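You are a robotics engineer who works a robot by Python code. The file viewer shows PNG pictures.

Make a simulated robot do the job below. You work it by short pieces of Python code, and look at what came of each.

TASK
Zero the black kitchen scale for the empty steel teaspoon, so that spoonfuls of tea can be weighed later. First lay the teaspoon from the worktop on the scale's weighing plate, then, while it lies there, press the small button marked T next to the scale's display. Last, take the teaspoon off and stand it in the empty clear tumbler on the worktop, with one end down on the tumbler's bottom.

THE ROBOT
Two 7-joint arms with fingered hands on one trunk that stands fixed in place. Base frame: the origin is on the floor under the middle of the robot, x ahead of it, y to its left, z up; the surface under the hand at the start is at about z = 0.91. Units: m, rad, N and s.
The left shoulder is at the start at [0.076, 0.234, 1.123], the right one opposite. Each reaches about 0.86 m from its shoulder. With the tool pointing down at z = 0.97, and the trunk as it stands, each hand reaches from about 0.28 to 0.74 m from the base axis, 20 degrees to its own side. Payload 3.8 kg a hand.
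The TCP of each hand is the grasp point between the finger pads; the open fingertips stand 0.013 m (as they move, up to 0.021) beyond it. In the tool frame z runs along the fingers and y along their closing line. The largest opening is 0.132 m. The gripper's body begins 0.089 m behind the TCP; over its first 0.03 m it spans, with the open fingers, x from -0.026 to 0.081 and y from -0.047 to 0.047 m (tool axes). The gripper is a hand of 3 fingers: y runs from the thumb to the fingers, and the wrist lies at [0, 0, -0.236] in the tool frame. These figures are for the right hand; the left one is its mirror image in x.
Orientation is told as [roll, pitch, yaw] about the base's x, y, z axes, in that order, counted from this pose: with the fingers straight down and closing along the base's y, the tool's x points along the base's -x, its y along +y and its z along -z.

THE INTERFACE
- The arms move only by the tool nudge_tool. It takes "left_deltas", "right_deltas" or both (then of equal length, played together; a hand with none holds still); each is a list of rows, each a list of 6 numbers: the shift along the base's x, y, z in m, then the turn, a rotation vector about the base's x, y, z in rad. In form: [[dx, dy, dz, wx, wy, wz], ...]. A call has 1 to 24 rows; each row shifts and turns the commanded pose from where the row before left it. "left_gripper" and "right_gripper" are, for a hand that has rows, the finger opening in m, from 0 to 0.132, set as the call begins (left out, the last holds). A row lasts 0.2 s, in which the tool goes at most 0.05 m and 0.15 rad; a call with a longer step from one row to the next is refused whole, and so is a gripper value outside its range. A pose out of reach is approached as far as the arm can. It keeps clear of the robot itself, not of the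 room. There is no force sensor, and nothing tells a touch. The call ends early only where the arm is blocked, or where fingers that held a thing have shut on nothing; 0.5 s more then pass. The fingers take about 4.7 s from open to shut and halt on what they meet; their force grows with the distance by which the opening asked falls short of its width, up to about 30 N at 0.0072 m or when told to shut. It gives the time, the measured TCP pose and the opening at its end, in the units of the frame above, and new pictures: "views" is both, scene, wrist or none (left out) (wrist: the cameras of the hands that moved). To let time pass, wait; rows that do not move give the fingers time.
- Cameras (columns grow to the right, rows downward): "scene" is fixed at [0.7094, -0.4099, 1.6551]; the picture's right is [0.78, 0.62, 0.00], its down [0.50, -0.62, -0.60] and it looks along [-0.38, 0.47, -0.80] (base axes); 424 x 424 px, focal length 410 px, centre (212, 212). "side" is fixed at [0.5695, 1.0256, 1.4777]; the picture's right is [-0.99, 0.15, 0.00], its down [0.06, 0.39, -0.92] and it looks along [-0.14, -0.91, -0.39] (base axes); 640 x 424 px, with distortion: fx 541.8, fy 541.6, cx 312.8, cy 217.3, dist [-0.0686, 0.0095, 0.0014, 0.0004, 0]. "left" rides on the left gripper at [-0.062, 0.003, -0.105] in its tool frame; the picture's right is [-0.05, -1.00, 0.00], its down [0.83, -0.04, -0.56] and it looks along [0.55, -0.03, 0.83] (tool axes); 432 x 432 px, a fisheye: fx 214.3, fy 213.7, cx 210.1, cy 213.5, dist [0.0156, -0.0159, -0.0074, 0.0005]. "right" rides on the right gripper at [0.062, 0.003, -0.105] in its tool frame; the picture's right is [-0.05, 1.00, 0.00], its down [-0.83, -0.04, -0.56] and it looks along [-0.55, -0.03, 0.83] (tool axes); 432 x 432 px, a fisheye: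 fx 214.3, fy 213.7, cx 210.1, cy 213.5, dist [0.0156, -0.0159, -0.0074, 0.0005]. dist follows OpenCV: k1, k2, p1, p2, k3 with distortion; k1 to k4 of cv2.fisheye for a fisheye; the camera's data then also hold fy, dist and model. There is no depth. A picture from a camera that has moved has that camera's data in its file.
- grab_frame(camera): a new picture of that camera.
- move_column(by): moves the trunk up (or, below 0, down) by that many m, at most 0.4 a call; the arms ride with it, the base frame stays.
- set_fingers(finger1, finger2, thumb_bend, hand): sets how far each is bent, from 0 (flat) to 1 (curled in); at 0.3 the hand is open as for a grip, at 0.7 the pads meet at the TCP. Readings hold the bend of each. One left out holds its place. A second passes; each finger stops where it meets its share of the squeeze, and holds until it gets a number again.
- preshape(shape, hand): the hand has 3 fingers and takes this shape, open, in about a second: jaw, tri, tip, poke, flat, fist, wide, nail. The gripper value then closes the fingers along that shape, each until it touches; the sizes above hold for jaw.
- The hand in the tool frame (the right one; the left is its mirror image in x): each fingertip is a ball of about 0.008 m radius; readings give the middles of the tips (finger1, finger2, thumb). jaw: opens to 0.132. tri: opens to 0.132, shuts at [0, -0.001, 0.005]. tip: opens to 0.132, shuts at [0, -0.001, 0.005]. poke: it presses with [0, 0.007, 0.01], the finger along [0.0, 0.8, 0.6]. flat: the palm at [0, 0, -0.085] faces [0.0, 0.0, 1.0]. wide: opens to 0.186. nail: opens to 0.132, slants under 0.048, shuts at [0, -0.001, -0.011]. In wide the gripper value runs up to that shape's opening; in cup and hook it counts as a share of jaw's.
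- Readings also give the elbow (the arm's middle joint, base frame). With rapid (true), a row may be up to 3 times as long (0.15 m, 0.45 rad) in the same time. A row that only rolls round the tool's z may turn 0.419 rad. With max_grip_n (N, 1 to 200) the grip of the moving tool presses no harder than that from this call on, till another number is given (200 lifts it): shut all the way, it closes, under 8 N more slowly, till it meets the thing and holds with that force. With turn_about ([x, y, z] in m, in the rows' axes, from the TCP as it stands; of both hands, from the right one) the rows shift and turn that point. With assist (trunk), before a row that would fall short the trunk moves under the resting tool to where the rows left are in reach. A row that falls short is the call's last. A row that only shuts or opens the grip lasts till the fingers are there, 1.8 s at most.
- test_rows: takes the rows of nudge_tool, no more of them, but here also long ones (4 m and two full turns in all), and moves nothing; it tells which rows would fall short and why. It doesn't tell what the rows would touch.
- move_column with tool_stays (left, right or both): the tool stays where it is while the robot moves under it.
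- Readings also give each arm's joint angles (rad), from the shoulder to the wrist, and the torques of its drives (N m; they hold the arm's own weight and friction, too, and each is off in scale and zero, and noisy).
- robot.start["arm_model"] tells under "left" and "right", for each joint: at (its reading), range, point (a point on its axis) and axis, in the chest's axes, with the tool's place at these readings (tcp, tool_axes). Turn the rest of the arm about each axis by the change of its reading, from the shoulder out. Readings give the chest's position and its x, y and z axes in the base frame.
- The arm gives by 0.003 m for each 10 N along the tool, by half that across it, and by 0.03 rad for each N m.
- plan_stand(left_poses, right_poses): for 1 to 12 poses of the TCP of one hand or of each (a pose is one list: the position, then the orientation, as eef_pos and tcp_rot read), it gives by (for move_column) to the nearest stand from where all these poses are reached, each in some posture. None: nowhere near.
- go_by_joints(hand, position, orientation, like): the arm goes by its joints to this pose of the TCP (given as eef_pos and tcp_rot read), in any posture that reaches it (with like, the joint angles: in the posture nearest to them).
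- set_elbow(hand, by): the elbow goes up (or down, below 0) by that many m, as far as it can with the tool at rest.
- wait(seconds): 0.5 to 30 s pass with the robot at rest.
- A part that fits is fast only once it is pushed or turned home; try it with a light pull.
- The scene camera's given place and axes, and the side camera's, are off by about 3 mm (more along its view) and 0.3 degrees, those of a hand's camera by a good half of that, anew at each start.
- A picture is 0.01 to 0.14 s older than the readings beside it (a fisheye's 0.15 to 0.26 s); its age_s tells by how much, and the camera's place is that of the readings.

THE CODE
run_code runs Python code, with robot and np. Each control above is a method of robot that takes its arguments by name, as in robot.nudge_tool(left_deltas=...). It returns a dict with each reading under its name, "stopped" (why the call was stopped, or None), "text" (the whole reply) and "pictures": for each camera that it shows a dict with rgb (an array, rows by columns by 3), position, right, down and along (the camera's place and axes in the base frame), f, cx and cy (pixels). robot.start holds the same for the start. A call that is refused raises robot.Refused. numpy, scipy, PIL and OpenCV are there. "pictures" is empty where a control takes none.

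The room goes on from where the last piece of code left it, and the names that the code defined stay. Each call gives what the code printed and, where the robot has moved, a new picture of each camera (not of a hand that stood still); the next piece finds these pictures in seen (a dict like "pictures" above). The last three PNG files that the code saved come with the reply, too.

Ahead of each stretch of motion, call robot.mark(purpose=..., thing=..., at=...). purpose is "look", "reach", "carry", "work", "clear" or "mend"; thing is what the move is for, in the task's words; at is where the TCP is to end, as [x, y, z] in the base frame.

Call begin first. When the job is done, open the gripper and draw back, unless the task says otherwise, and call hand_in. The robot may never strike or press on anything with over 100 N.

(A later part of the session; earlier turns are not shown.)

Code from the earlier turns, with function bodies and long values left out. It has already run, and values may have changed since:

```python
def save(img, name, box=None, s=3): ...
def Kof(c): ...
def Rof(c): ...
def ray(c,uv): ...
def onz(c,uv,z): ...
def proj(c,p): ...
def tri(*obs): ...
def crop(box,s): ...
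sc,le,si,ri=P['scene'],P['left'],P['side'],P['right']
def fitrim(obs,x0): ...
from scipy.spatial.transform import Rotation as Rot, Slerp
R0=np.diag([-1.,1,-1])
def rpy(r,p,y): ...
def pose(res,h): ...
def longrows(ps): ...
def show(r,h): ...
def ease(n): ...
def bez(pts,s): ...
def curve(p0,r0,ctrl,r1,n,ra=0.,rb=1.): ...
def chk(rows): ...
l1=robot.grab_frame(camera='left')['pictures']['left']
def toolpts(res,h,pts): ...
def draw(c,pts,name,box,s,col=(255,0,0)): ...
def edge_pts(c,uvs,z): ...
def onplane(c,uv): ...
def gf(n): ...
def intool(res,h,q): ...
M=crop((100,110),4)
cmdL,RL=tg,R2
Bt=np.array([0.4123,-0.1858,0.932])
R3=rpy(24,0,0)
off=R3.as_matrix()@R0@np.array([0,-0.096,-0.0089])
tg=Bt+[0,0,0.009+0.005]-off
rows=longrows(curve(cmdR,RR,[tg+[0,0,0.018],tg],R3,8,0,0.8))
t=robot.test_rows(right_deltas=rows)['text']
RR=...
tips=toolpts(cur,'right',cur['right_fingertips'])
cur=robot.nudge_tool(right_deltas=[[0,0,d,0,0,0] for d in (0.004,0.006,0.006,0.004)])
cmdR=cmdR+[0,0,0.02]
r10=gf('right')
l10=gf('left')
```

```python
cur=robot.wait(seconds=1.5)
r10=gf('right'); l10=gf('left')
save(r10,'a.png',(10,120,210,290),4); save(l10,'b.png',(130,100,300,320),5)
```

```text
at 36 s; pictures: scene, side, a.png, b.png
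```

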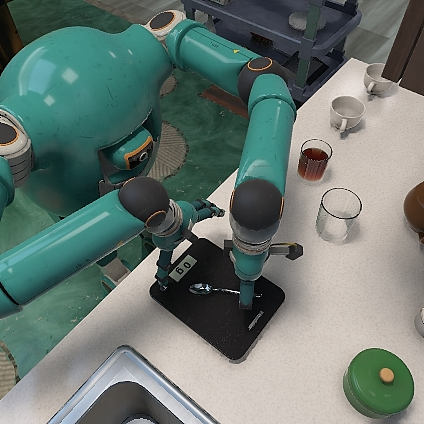

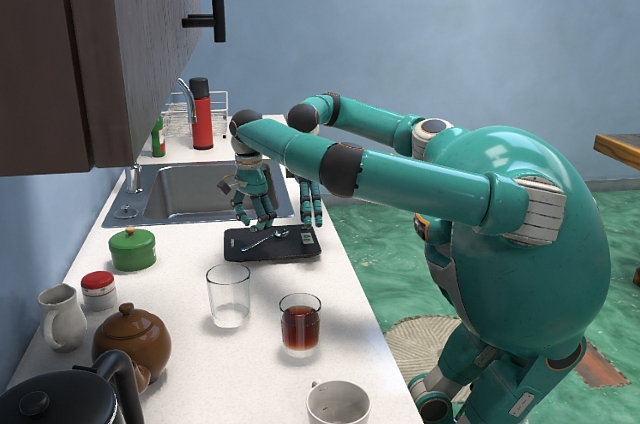

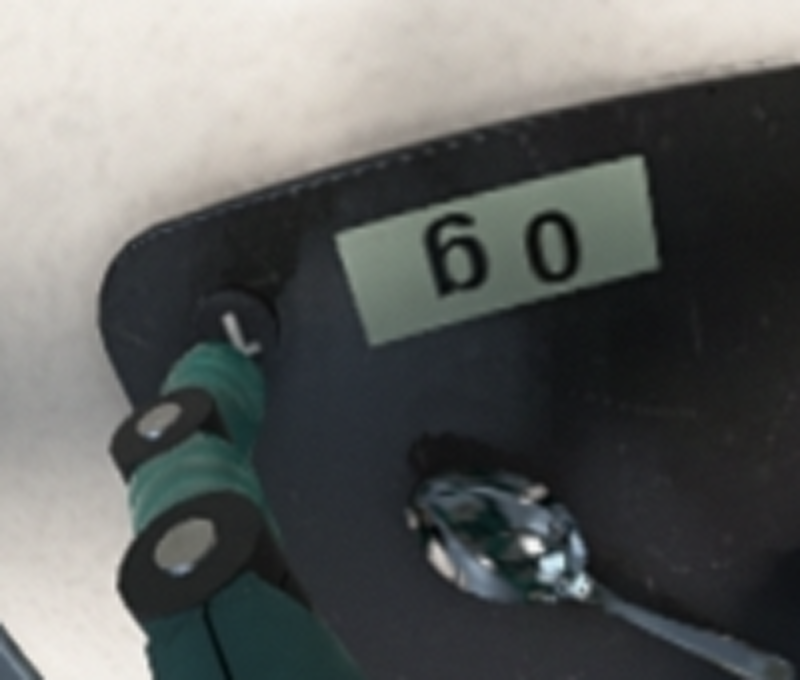

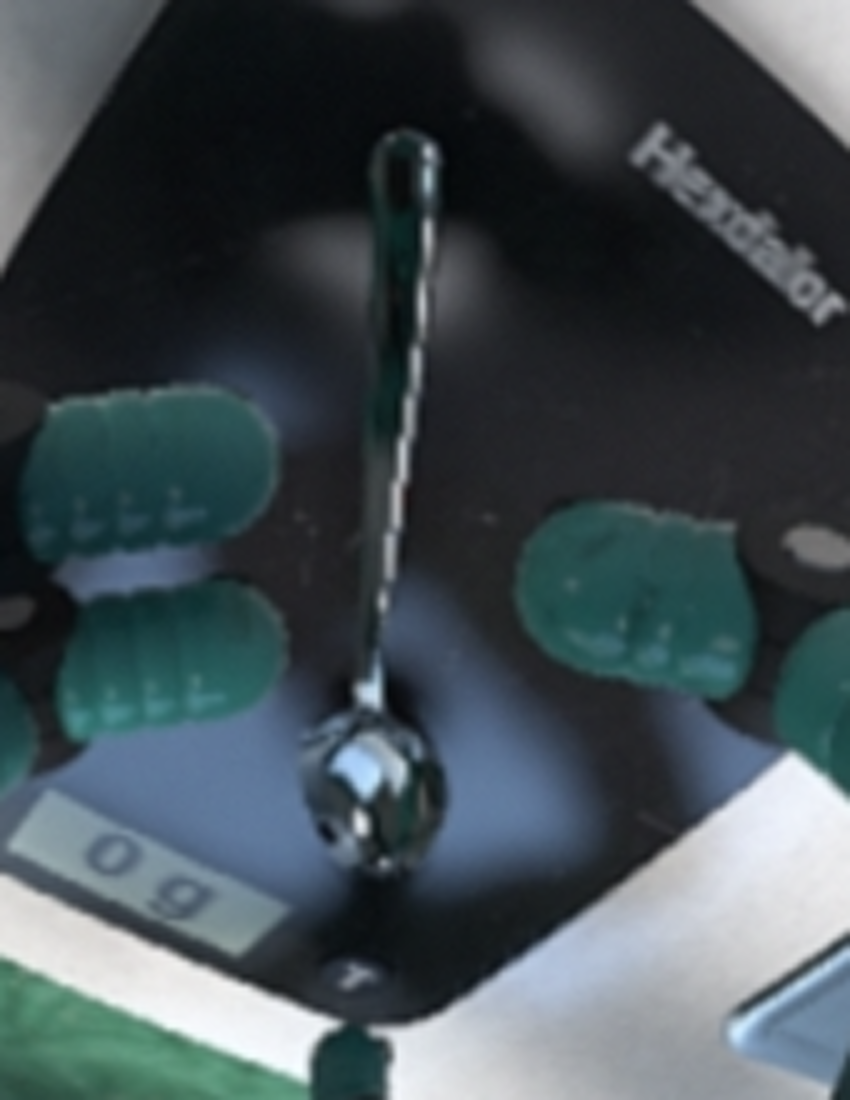

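```python
O=crop((130,100),5); Q=crop((10,120),4)
e=onz(l10,O(404,129),0.931); mid=onz(l10,O(399,320),0.932); nk=onz(l10,O(369,705),0.942); tp=onz(l10,O(380,880),0.94)
print(e,mid,nk,tp,[intool(cur,'left',q) for q in (e,mid,nk,tp)])
print(tri((l10,O(404,129)),(r10,Q(792,672))))
u2=(nk-e)[:2]; u2/=np.linalg.norm(u2); yaw2=np.degrees(np.arctan2(-u2[1],-u2[0])); G2=e[:2]+0.0325*u2; print(yaw2,G2,cmdL,cur['left_eef_pos'])
tgL=np.array([G2[0]+0.0004,G2[1]+0.0004,0.9285]); R2=rpy(0,0,yaw2)
tgR=np.array([0.42,-0.22,1.07]); R4=rpy(5,0,-5)
robot.mark(purpose='reach',thing='steel teaspoon',at=[float(G2[0]),float(G2[1]),0.927])
rl=longrows(curve(cmdL,RL,[tgL+[0,0,0.03],tgL],R2,11)); chk(rl)
rr=longrows(curve(cmdR,RR,[cmdR+[0,-0.02,0.06],tgR],R4,11)); chk(rr)
t=robot.test_rows(left_deltas=rl,right_deltas=rr)['text']; print(t)
if t.startswith('every row') and np.linalg.norm(tgL[:2]-cmdL[:2])<0.005:
    cur=robot.nudge_tool(left_deltas=rl,right_deltas=rr); cmdL,RL,cmdR,RR=tgL,R2,tgR,R4; show(cur,'left')
    l11=gf('left'); r11=gf('right'); save(l11,'a.png',(100,110,330,350),4); save(r11,'b.png',None,2.5)
```

```text
[ 0.5688 -0.0828  0.931 ] [ 0.546 -0.099  0.932] [ 0.4912 -0.1334  0.942 ] [ 0.4527 -0.1636  0.94  ] [array([-0.0345,  0.001 ,  0.0421]), array([-0.0066,  0.0002,  0.0413]), array([0.0581, 0.0017, 0.0316]), array([ 0.1069, -0.0021,  0.0338])]
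(array([ 0.5683, -0.0823,  0.9292]), [0.0008, 0.0008])
33.12994016983414 [ 0.5416 -0.1006] [ 0.5415 -0.102   0.972 ] [0.5408, -0.1027, 0.9733]
rows 11 max step 0.0059 0.001
rows 11 max step 0.0209 0.037
every row is in reach
left fingertips at the last pose, as now bent (base frame): [[0.541, -0.077, 0.941], [0.521, -0.091, 0.941], [0.553, -0.118, 0.942]]
right fingertips at the last pose, as now bent (base frame): [[0.414, -0.144, 1.071], [0.438, -0.146, 1.07], [0.411, -0.315, 1.07]]
t 38.8 stopped None
  eef_pos [0.5431, -0.1001, 0.9288]
  tcp_rot [0.004, 0.006, 0.577]
  gripper_width 0.0231
  bend [0.68, 0.69, 0.51]
  fingertips [[-0.0116, 0.0192, -0.0108], [0.0111, 0.0192, -0.0111], [0.0005, -0.0209, -0.0126]]
  joint angles [2.121, 0.298, -1.401, 0.965, -1.393, 1.56, 0.124]
  joint torques [11.22, 3.23, 2.85, -1.34, -0.02, 0.03, -0.1]
  elbow [0.386, 0.1552, 1.1618]
at 39 s; pictures: scene, right, left, side, a.png, b.png
```

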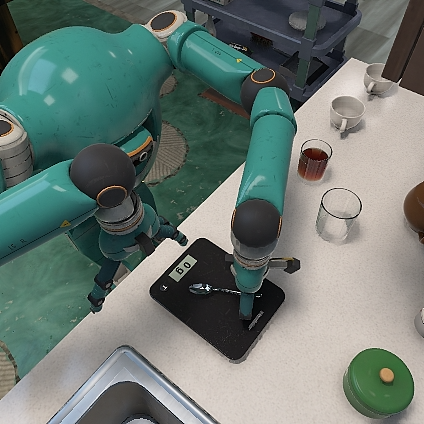

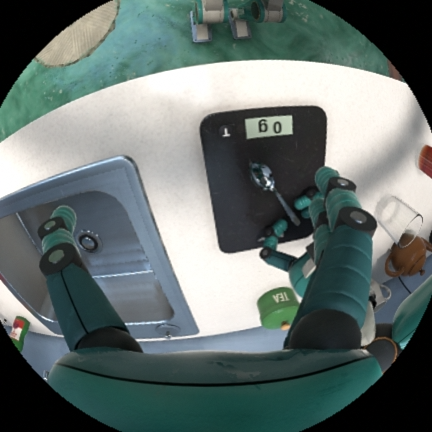

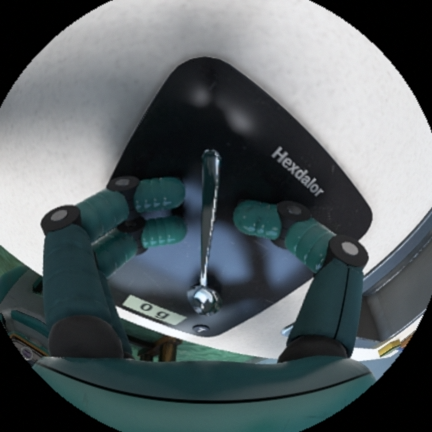

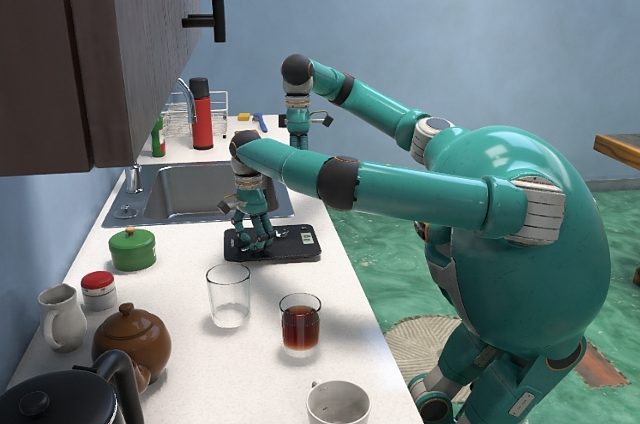

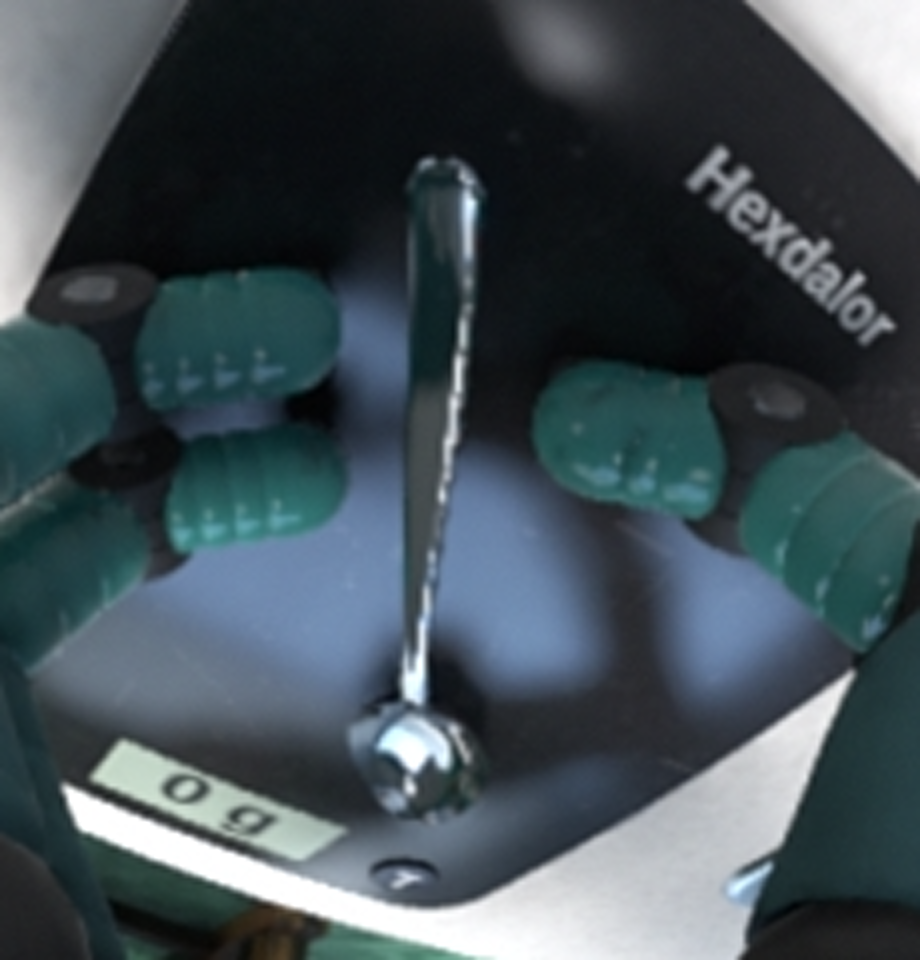

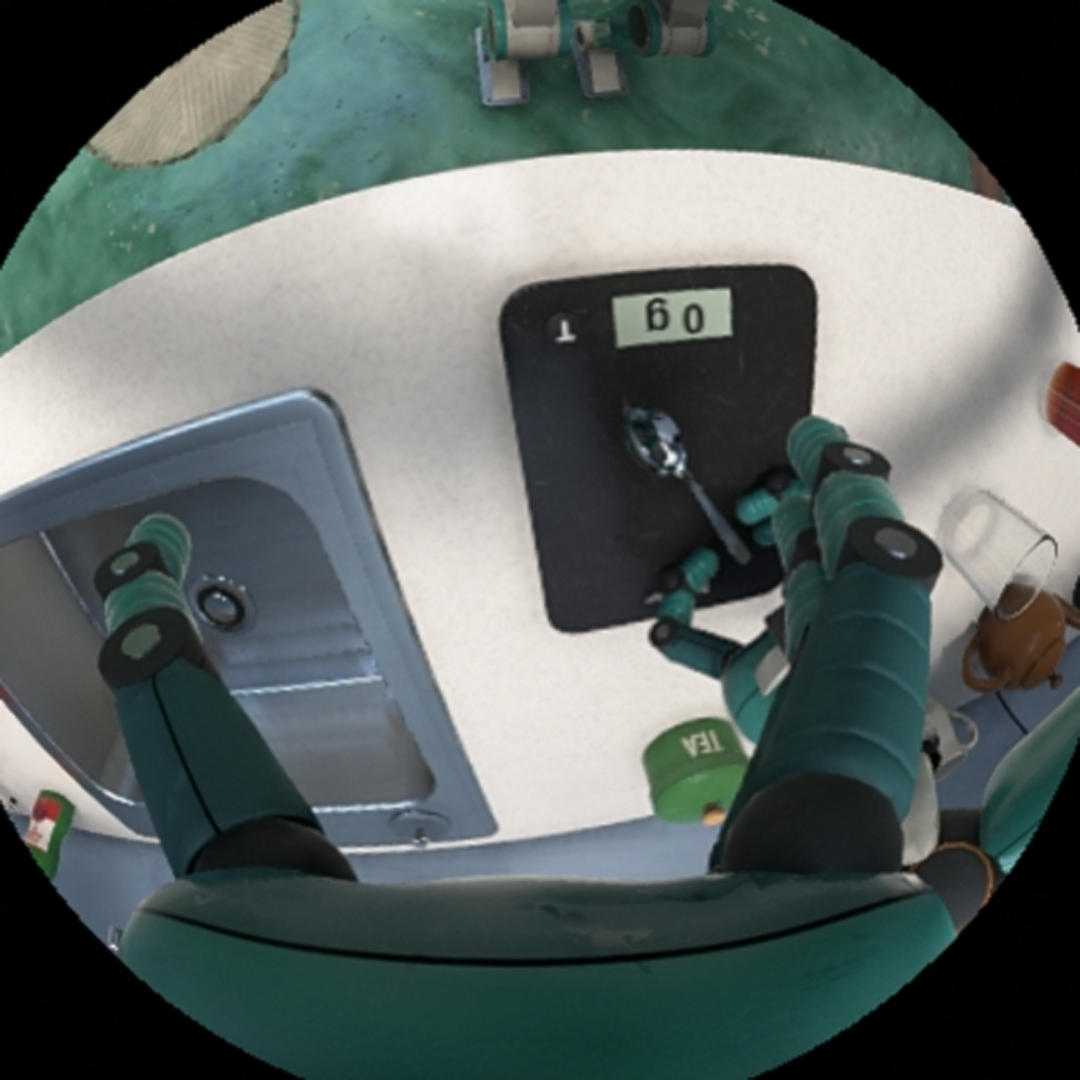

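```python
d=np.r_[u2*0.0012,-0.002]
cur=robot.nudge_tool(left_deltas=[list(map(float,d))+[0,0,0],[0,0,-0.002,0,0,0]]); cmdL=cmdL+d+[0,0,-0.002]; show(cur,'left'); print(cmdL)
l11=gf('left'); save(l11,'a.png',(100,110,330,350),4)
```

```text
t 39.6 stopped None
  eef_pos [0.5395, -0.1012, 0.9259]
  tcp_rot [0.004, 0.006, 0.579]
  gripper_width 0.0231
  bend [0.68, 0.69, 0.51]
  fingertips [[-0.0116, 0.0192, -0.0108], [0.0111, 0.0192, -0.0111], [0.0005, -0.0209, -0.0126]]
  joint angles [2.115, 0.3, -1.403, 0.979, -1.396, 1.553, 0.134]
  joint torques [10.62, 3.4, 3.18, -0.72, -0.04, -0.02, -0.06]
  elbow [0.3874, 0.1532, 1.1637]
[ 0.541  -0.1008  0.9245]
at 40 s; pictures: scene, left, side, a.png
```

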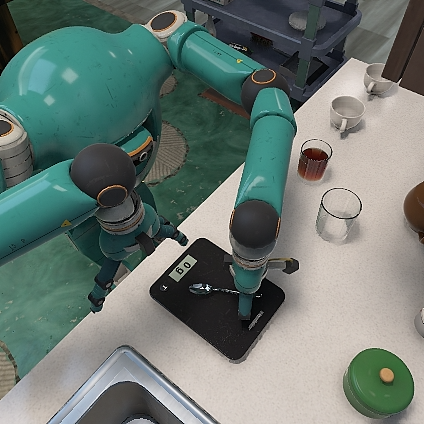

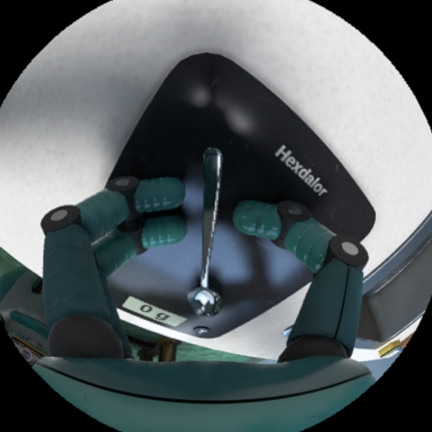

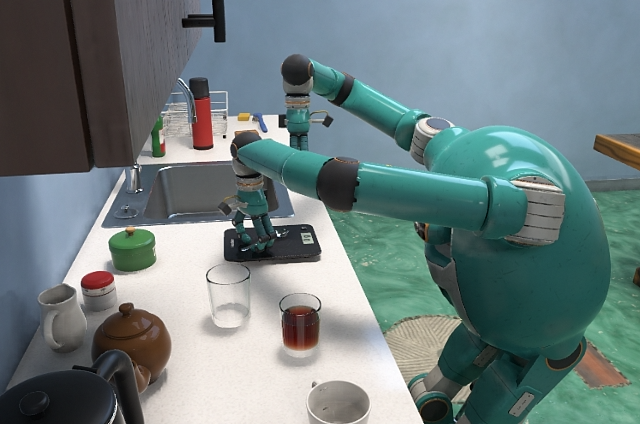

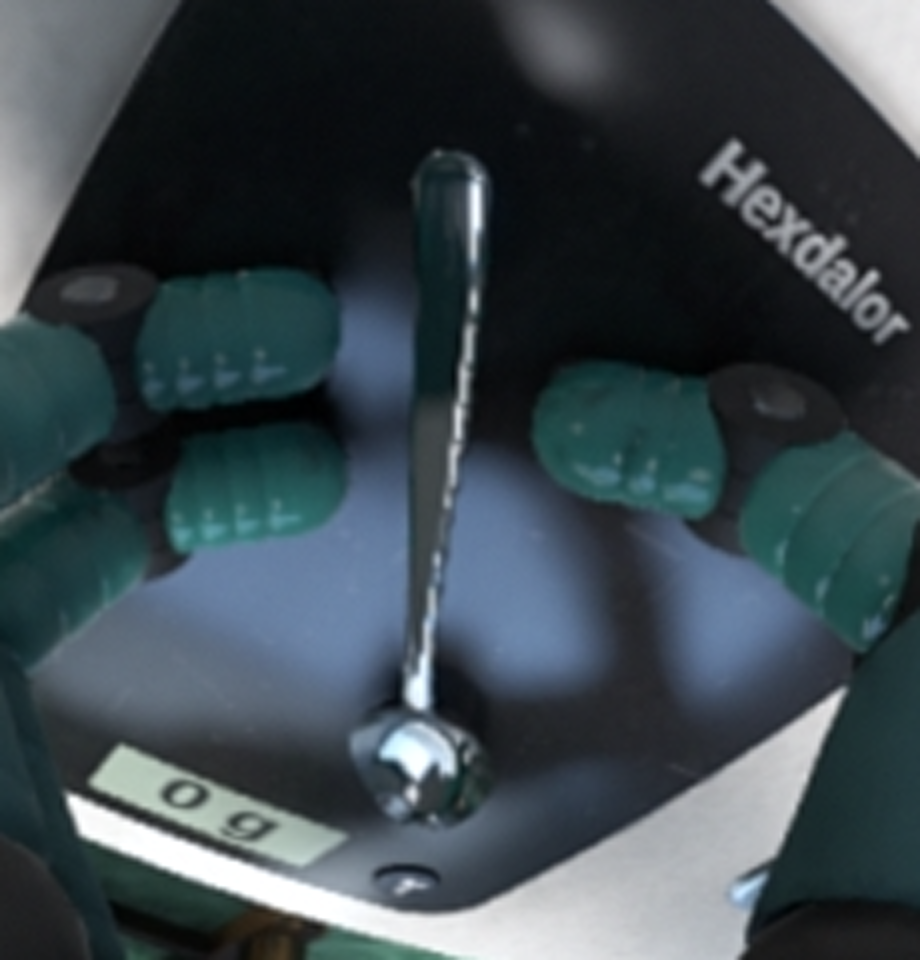

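```python
cur=robot.nudge_tool(left_deltas=[[0.0003,-0.0004,-0.0022,0,0,0]]); cmdL=cmdL+[0.0003,-0.0004,-0.0022]; show(cur,'left'); print(cmdL)
l11=gf('left'); save(l11,'a.png',(100,110,330,350),4)
```

```text
t 40.2 stopped None
  eef_pos [0.5418, -0.1013, 0.9248]
  tcp_rot [0.004, 0.006, 0.579]
  gripper_width 0.0238
  bend [0.68, 0.69, 0.51]
  fingertips [[-0.0116, 0.0192, -0.0108], [0.0113, 0.0197, -0.0109], [0.0005, -0.0209, -0.0126]]
  joint angles [2.115, 0.295, -1.403, 0.97, -1.396, 1.553, 0.131]
  joint torques [10.52, 2.29, 3.5, -0.92, -0.08, -0.02, -0.12]
  elbow [0.3857, 0.1533, 1.1617]
[ 0.5413 -0.1012  0.9223]
at 40 s; pictures: scene, side, a.png
```

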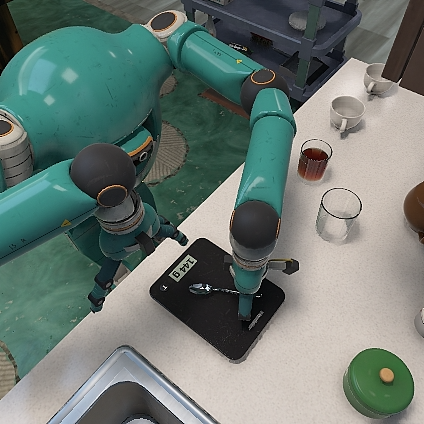

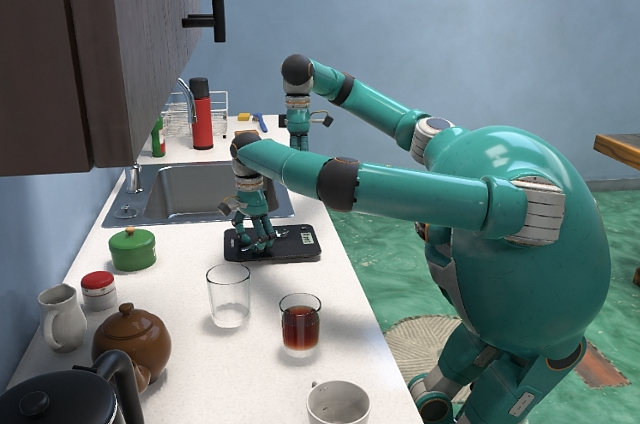

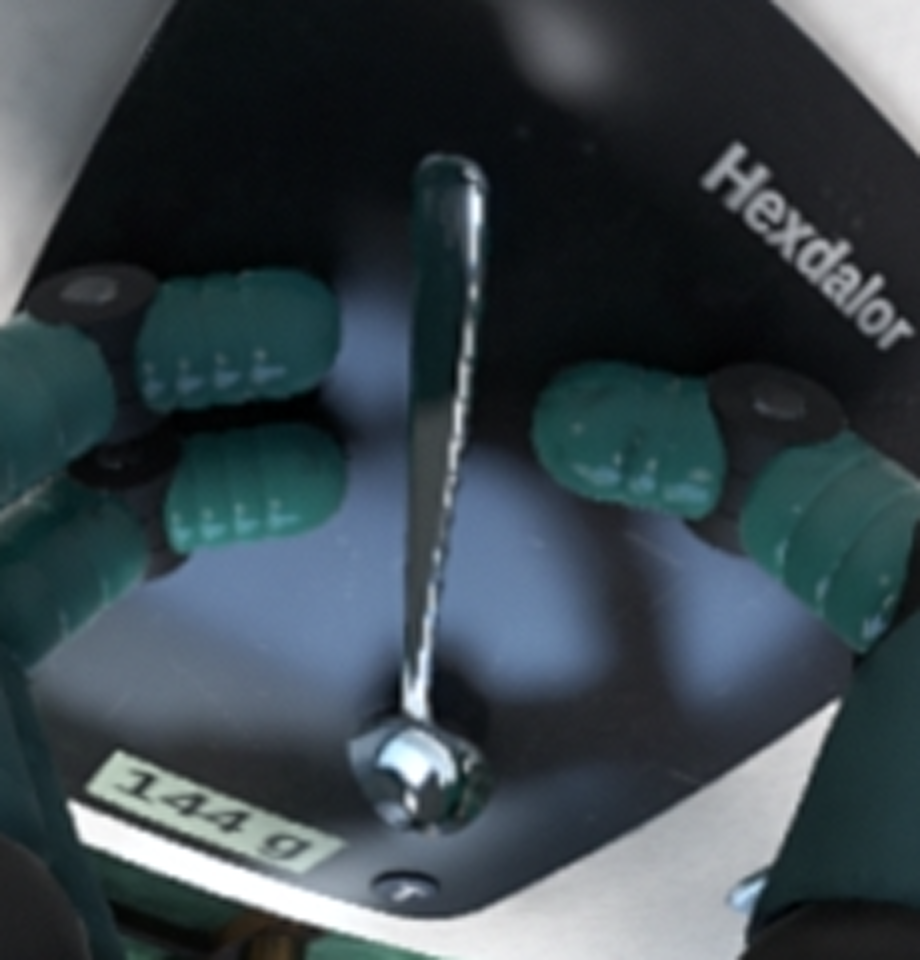

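```python
cur=robot.nudge_tool(left_deltas=[[0,0,0,0,0,0]],left_gripper=0.0,max_grip_n=5); show(cur,'left')
l11=gf('left'); save(l11,'a.png',(100,110,330,350),4)
```

```text
t 42.0 stopped None
  eef_pos [0.5417, -0.1016, 0.925]
  tcp_rot [0.003, 0.006, 0.579]
  gripper_width 0.0032
  bend [0.74, 0.75, 0.89]
  fingertips [[-0.012, 0.0082, -0.0109], [0.0123, 0.0086, -0.0114], [0.0001, -0.0125, -0.0126]]
  joint angles [2.115, 0.297, -1.403, 0.972, -1.396, 1.553, 0.133]
  joint torques [10.09, 2.58, 2.45, -1.29, -0.02, 0.1, -0.14]
  elbow [0.3882, 0.1545, 1.1645]
at 42 s; pictures: scene, left, side, a.png
```

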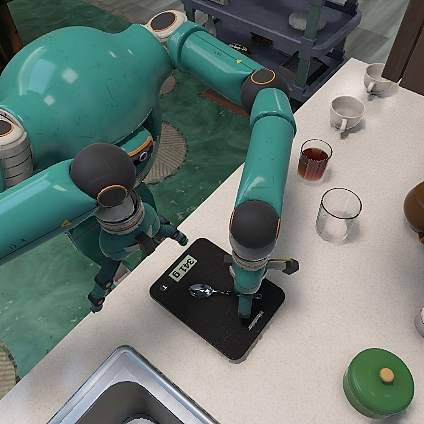

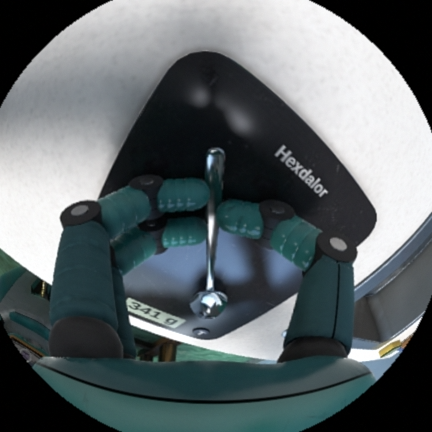

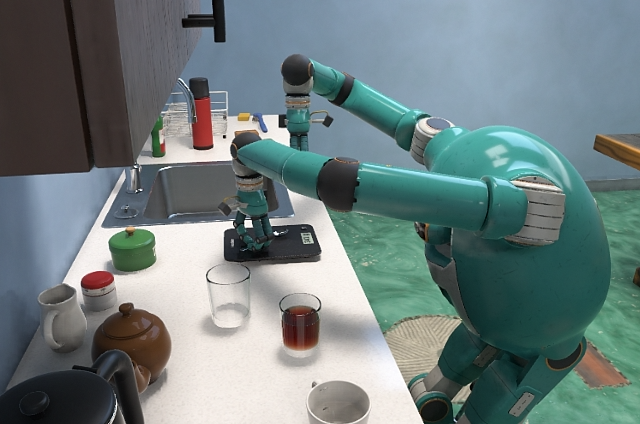

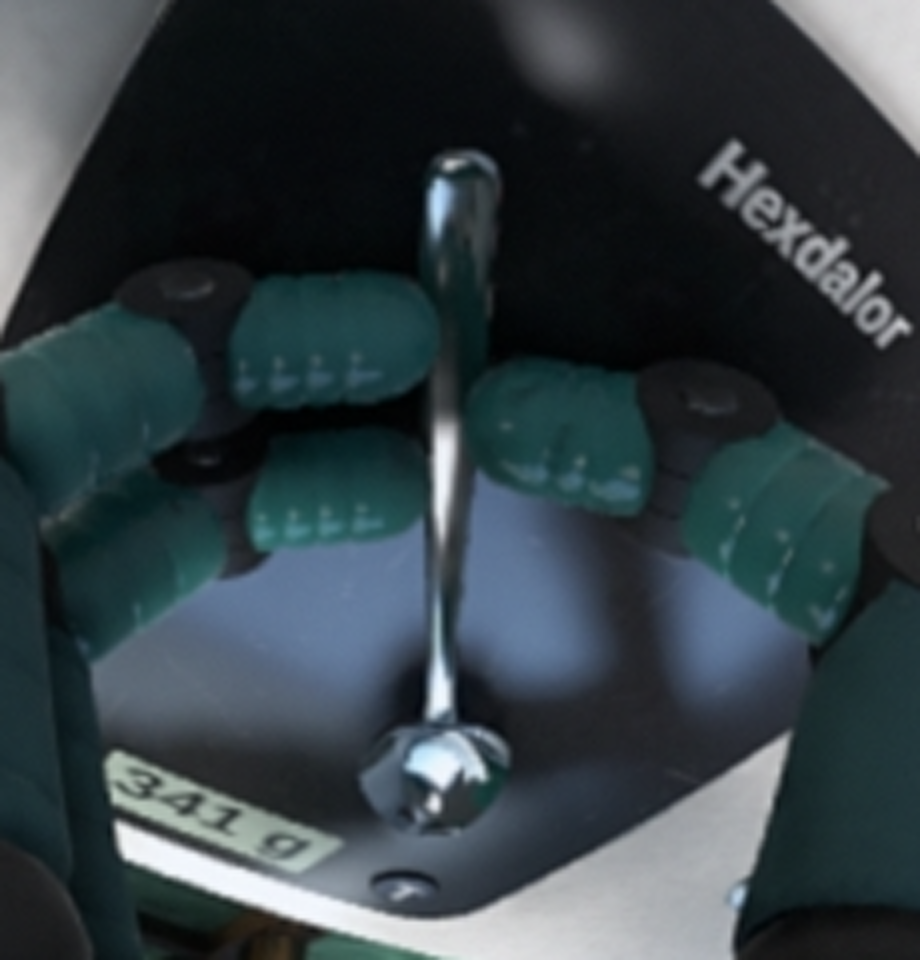

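```python
robot.mark(purpose='carry',thing='steel teaspoon',at=[0.612,0.154,1.02])
cur=robot.nudge_tool(left_deltas=[[0,0,d,0,0,0] for d in (0.002,0.003,0.005,0.008,0.007)]); show(cur,'left'); cmdL=cmdL+[0,0,0.025]
l12=gf('left'); r12=gf('right'); s12=gf('side'); c12=gf('scene')
save(l12,'a.png',(100,110,330,350),4); save(r12,'b.png',(200,100,340,280),6); save(s12,'c.png',(210,180,340,280),7)
```

```text
t 43.4 stopped None
  eef_pos [0.5434, -0.1018, 0.9485]
  tcp_rot [0.003, 0.006, 0.577]
  gripper_width 0.0005
  bend [0.75, 0.75, 0.88]
  fingertips [[-0.0118, 0.0064, -0.0107], [0.012, 0.0057, -0.0108], [0.0005, -0.0107, -0.0124]]
  joint angles [2.15, 0.298, -1.386, 0.948, -1.377, 1.59, 0.119]
  joint torques [10.94, 3.11, 3.51, -1.56, -0.04, -0.01, -0.19]
  elbow [0.3868, 0.15, 1.1725]
at 43 s; pictures: scene, left, side, a.png, b.png, c.png
```

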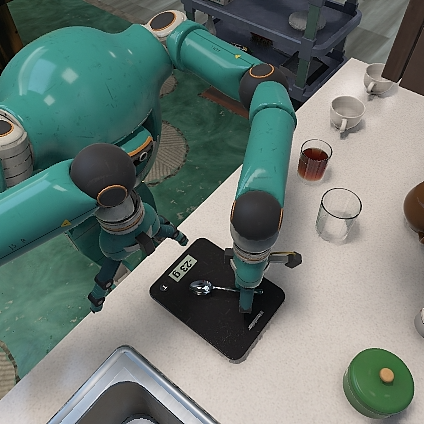

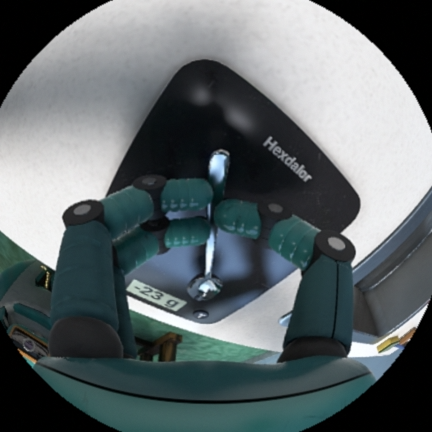

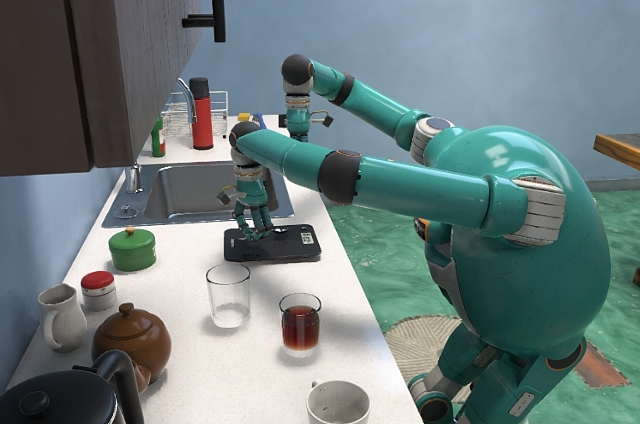

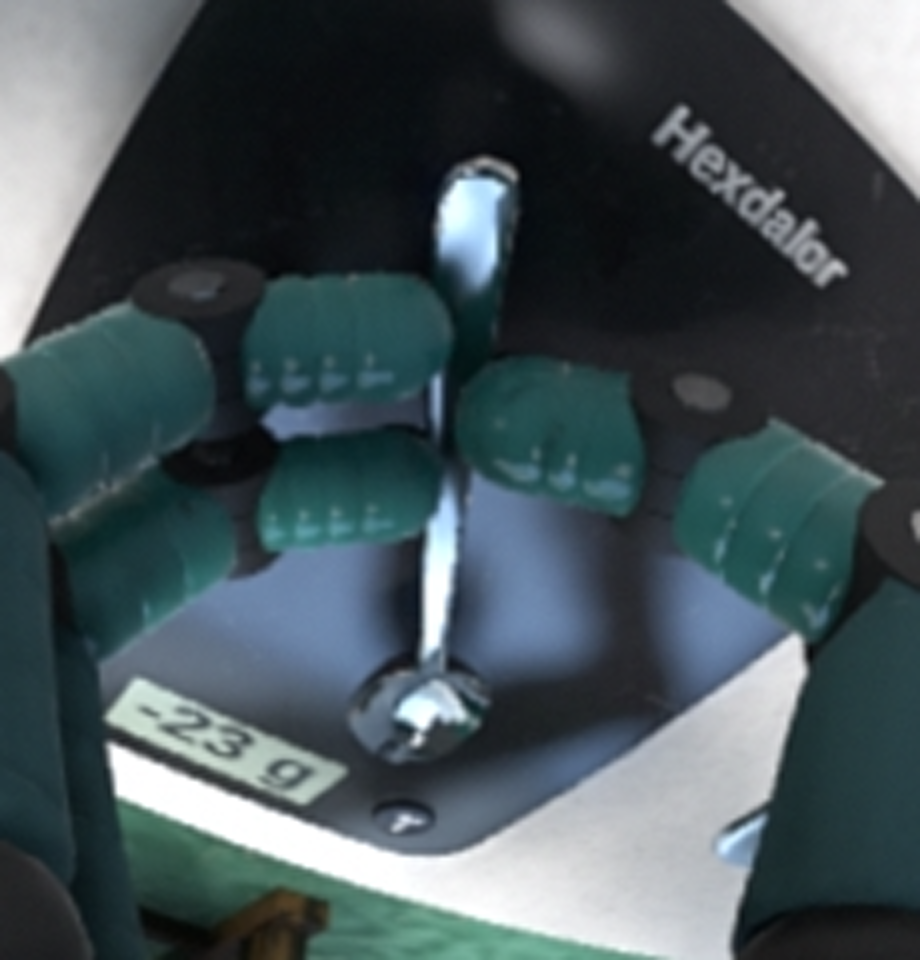

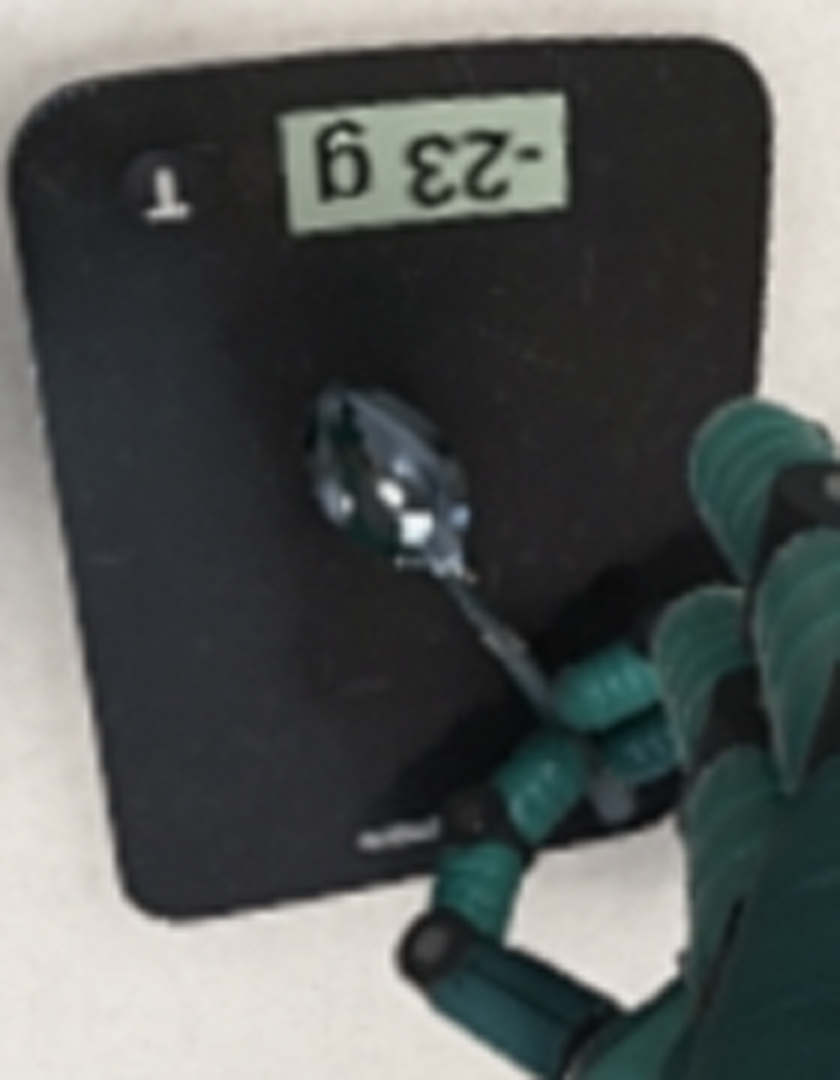

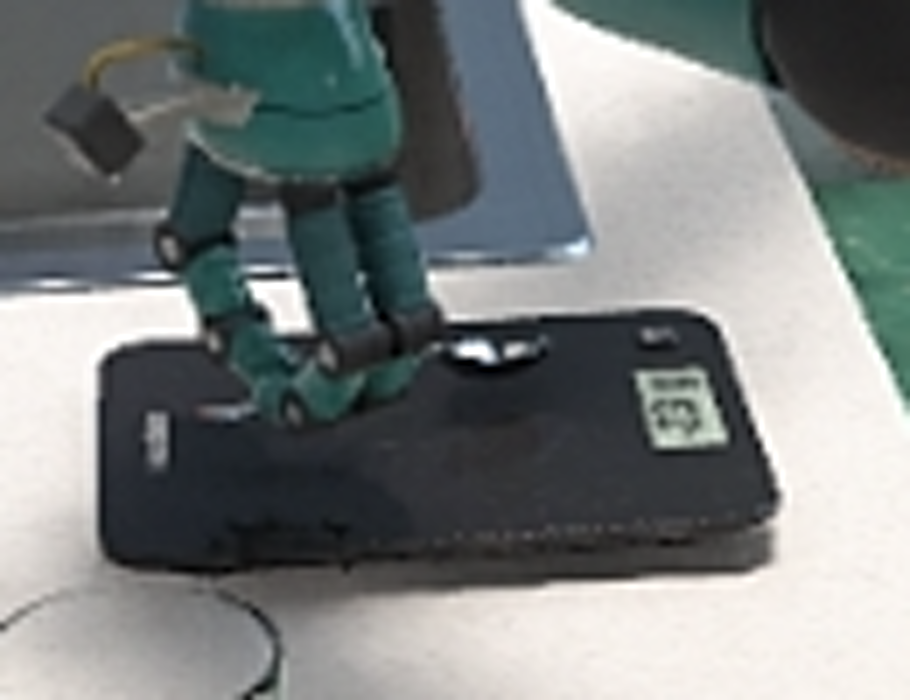

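```python
U=crop((200,100),6); V=crop((210,180),7)
q=tri((l12,M(412,766)),(r12,U(328,385)),(s12,V(549,341))); print('tip',q,intool(cur,'left',q[0]))
q=tri((l12,M(412,766)),(r12,U(328,385))); print('tip',q,intool(cur,'left',q[0]))
q=tri((l12,M(483,158)),(r12,U(625,822)),(s12,V(197,409))); print('end',q,intool(cur,'left',q[0]))
def circ(c,r,z,n=36):
    th=np.linspace(0,2*np.pi,n,endpoint=False); return np.c_[c[0]+r*np.cos(th),c[1]+r*np.sin(th),np.full(n,z)]
T=np.array([0.5949,0.1538]); pts=np.vstack([circ(T,0.039,1.002),circ(T,0.034,0.908)])
def enh(c):
    d=dict(c); a=np.asarray(c['rgb']).astype(float); d['rgb']=np.clip((a-110)*1.75,0,255); return d
draw(enh(l1),pts,'a.png',(285,165,425,315),7); draw(enh(si),pts,'b.png',(190,250,270,340),11); draw(enh(sc),pts,'c.png',(300,175,380,255),11)
```

```text
tip (array([ 0.4519, -0.1608,  0.9426]), [0.0021, 0.0008, 0.0022]) [0.1088 0.0005 0.0065]
tip (array([ 0.452 , -0.1612,  0.9448]), [0.0004, 0.0004]) [0.109  0.     0.0044]
end (array([ 0.5725, -0.0885,  0.956 ]), [0.0008, 0.0007, 0.0007]) [-0.0316 -0.0047 -0.0077]
at 43 s; pictures: a.png, b.png, c.png
```

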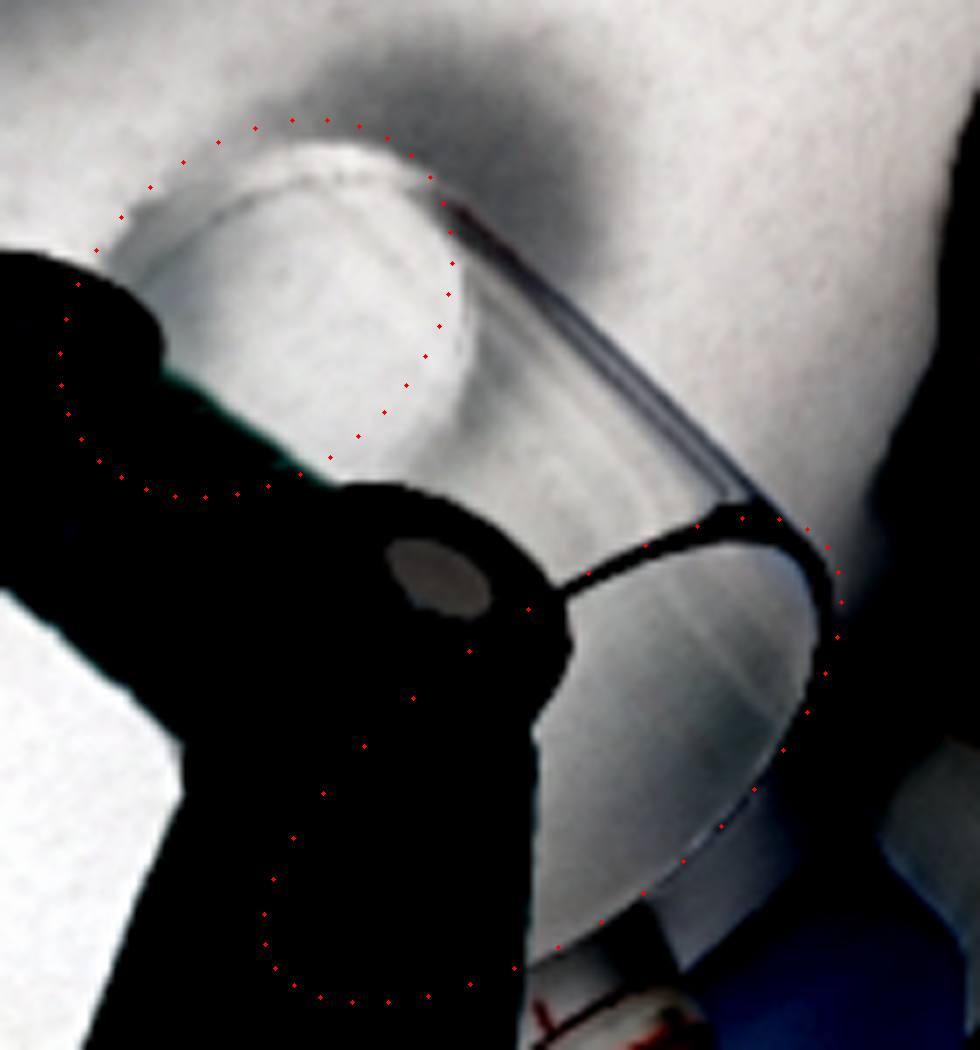

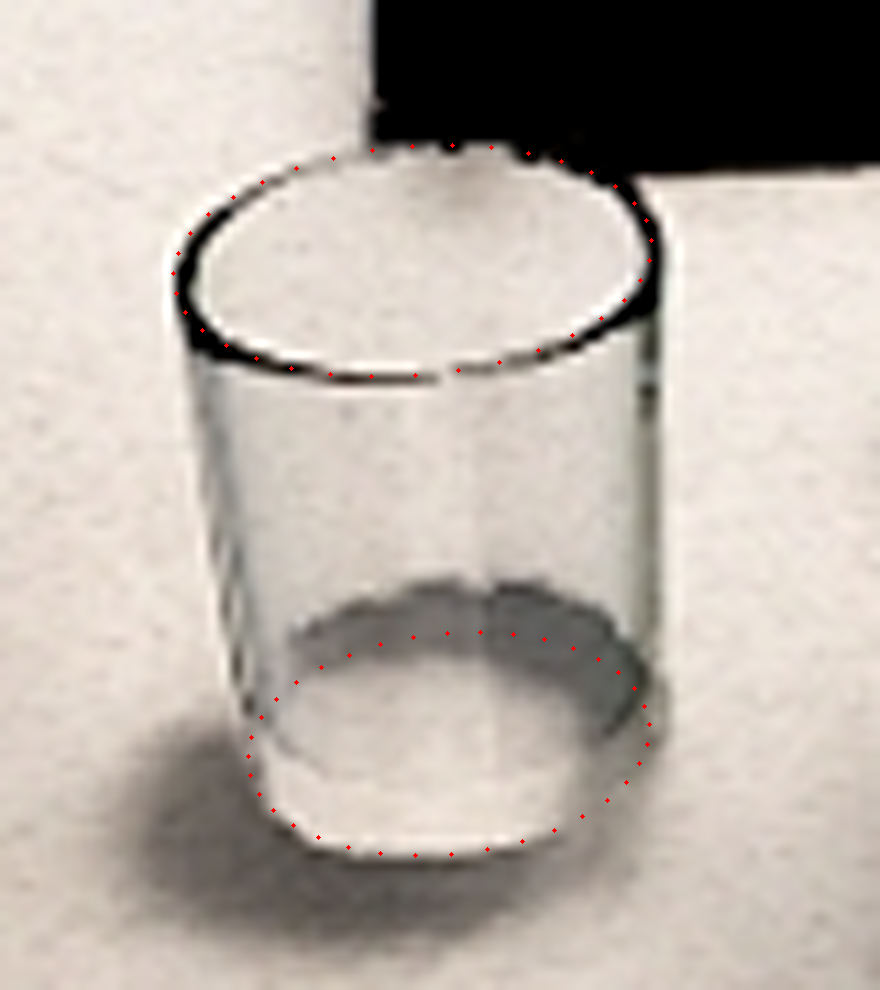

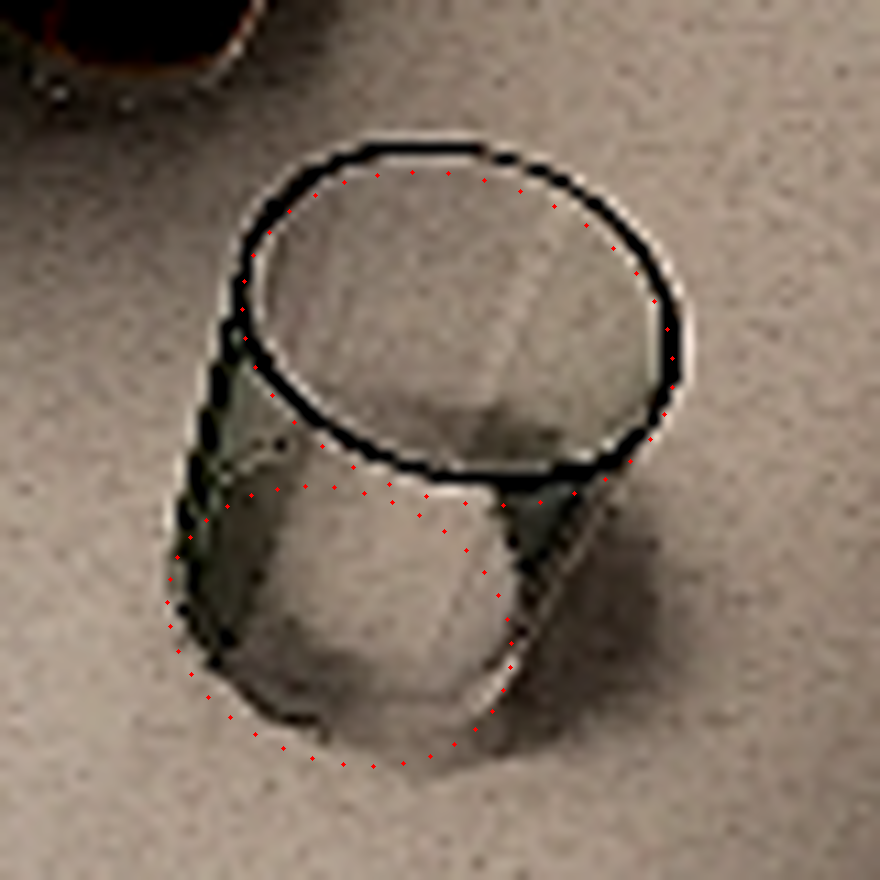

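```python
tipT=np.array([0.109,0,0.005])
def W(p,r,q): return np.array(p)+(r.as_matrix()@R0@np.array(q,float).reshape(-1,3).T).T
Rf=Rot.from_euler('z',-5,degrees=True)*Rot.from_euler('x',5,degrees=True)*rpy(0,-66,0)
dvec=np.array([np.cos(np.radians(-5)),np.sin(np.radians(-5))])
tipF=np.r_[T-0.018*dvec+[0,0.004],0.918]
pF=tipF-Rf.as_matrix()@R0@tipT; print('final tcp',pF,'tool y',Rf.as_matrix()@R0@[0,1,0])
pA=pF+[0,0,0.10]
path=curve(cmdL,RL,[cmdL+[0.0,0.04,0.07],pA+[-0.02,-0.12,0.04],pA+[0,0,0.045],pA],Rf,24,0.08,0.92)
rp=toolpts(cur,'right',cur['right_fingertips']+[[0,0.04,-0.1],[0,0,-0.236]])
for p,r in path:
    tip=W(p,r,tipT)[0]; ax=W(p,r,[[0,0,-z] for z in np.linspace(0,0.236,12)])
    print(p,'tip',tip,'dT %.3f'%np.linalg.norm(tip[:2]-T),'toRight %.3f'%min(np.linalg.norm(ax-x,axis=1).min() for x in rp),'wrist',ax[-1])
rowsC=longrows(path); chk(rowsC)
print(robot.test_rows(left_deltas=rowsC)['text'])
print(robot.test_rows(left_deltas=longrows(path[::2]+[(pF,Rf),(pF+[-0.04,0.01,0.06],Rf)]))['text'])
```

```text
final tcp [0.6158 0.1471 1.0192] tool y [0.0868 0.9924 0.0872]
[ 0.5413 -0.1012  0.9473] tip [ 0.45   -0.1608  0.9423] dT 0.346 toRight 0.112 wrist [ 0.5413 -0.1012  1.1833]
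[ 0.5413 -0.0996  0.9502] tip [ 0.45   -0.1592  0.9452] dT 0.345 toRight 0.113 wrist [ 0.5413 -0.0996  1.1862]
[ 0.5416 -0.0961  0.9563] tip [ 0.4503 -0.1556  0.9513] dT 0.342 toRight 0.114 wrist [ 0.5416 -0.0961  1.1923]
[ 0.5424 -0.0903  0.966 ] tip [ 0.4512 -0.1499  0.961 ] dT 0.336 toRight 0.117 wrist [ 0.5424 -0.0903  1.202 ]
[ 0.5444 -0.0818  0.9797] tip [ 0.4523 -0.1398  0.9714] dT 0.326 toRight 0.121 wrist [ 0.5372 -0.0841  1.2156]
[ 0.5477 -0.0704  0.9972] tip [ 0.4543 -0.1246  0.9815] dT 0.312 toRight 0.125 wrist [ 0.5248 -0.0772  1.232 ]
[ 0.5519 -0.0579  1.0151] tip [ 0.4578 -0.1081  0.9921] dT 0.296 toRight 0.133 wrist [ 0.5132 -0.0684  1.2476]
[ 0.5567 -0.0442  1.033 ] tip [ 0.4626 -0.0903  1.0027] dT 0.278 toRight 0.144 wrist [ 0.5023 -0.0579  1.2622]
[ 0.5621 -0.0296  1.0504] tip [ 0.4685 -0.0714  1.013 ] dT 0.258 toRight 0.158 wrist [ 0.492  -0.0459  1.2752]
[ 0.5678 -0.0143  1.0671] tip [ 0.4754 -0.0517  1.0227] dT 0.238 toRight 0.175 wrist [ 0.4823 -0.0323  1.2864]
[0.5736 0.0016 1.0827] tip [ 0.483  -0.0313  1.0314] dT 0.216 toRight 0.192 wrist [ 0.4731 -0.0175  1.2954]
[0.5794 0.018  1.0968] tip [ 0.4913 -0.0104  1.039 ] dT 0.194 toRight 0.210 wrist [ 0.4644 -0.0016  1.3019]
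[0.585  0.0345 1.1092] tip [0.5    0.0107 1.0451] dT 0.172 toRight 0.227 wrist [0.456  0.0152 1.3059]
[0.5904 0.0509 1.1199] tip [0.509  0.0317 1.0498] dT 0.149 toRight 0.245 wrist [0.448  0.0327 1.3071]
[0.5955 0.067  1.1284] tip [0.5183 0.0524 1.0527] dT 0.127 toRight 0.261 wrist [0.4403 0.0505 1.3055]
[0.6001 0.0826 1.1349] tip [0.5276 0.0724 1.054 ] dT 0.106 toRight 0.275 wrist [0.433  0.0685 1.3009]
[0.6042 0.0972 1.1391] tip [0.5369 0.0915 1.0534] dT 0.085 toRight 0.288 wrist [0.426  0.0862 1.2935]
[0.6077 0.1106 1.1412] tip [0.5461 0.1092 1.0511] dT 0.066 toRight 0.299 wrist [0.4193 0.1034 1.2832]
[0.6106 0.1225 1.141 ] tip [0.5552 0.1252 1.047 ] dT 0.049 toRight 0.308 wrist [0.4131 0.1196 1.2701]
[0.6129 0.1324 1.1386] tip [0.5639 0.1392 1.0413] dT 0.034 toRight 0.315 wrist [0.4072 0.1346 1.2544]
[0.6145 0.1401 1.1342] tip [0.5724 0.1507 1.0341] dT 0.023 toRight 0.320 wrist [0.4018 0.1479 1.2362]
[0.6153 0.1445 1.1291] tip [0.5765 0.1568 1.0279] dT 0.019 toRight 0.322 wrist [0.3998 0.155  1.2247]
[0.6157 0.1464 1.1244] tip [0.5769 0.1587 1.0232] dT 0.019 toRight 0.322 wrist [0.4002 0.1569 1.2201]
[0.6158 0.147  1.121 ] tip [0.577  0.1593 1.0198] dT 0.019 toRight 0.322 wrist [0.4003 0.1575 1.2166]
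[0.6158 0.1471 1.1192] tip [0.577  0.1594 1.018 ] dT 0.019 toRight 0.321 wrist [0.4003 0.1575 1.2148]
rows 24 max step 0.0234 0.079
every row is in reach
left fingertips at the last pose, as now bent (base frame): [[0.611, 0.153, 1.137], [0.601, 0.155, 1.115], [0.604, 0.136, 1.125]]
every row is in reach
left fingertips at the last pose, as now bent (base frame): [[0.571, 0.163, 1.097], [0.561, 0.165, 1.075], [0.564, 0.147, 1.084]]
at 43 s; pictures: scene, side
```

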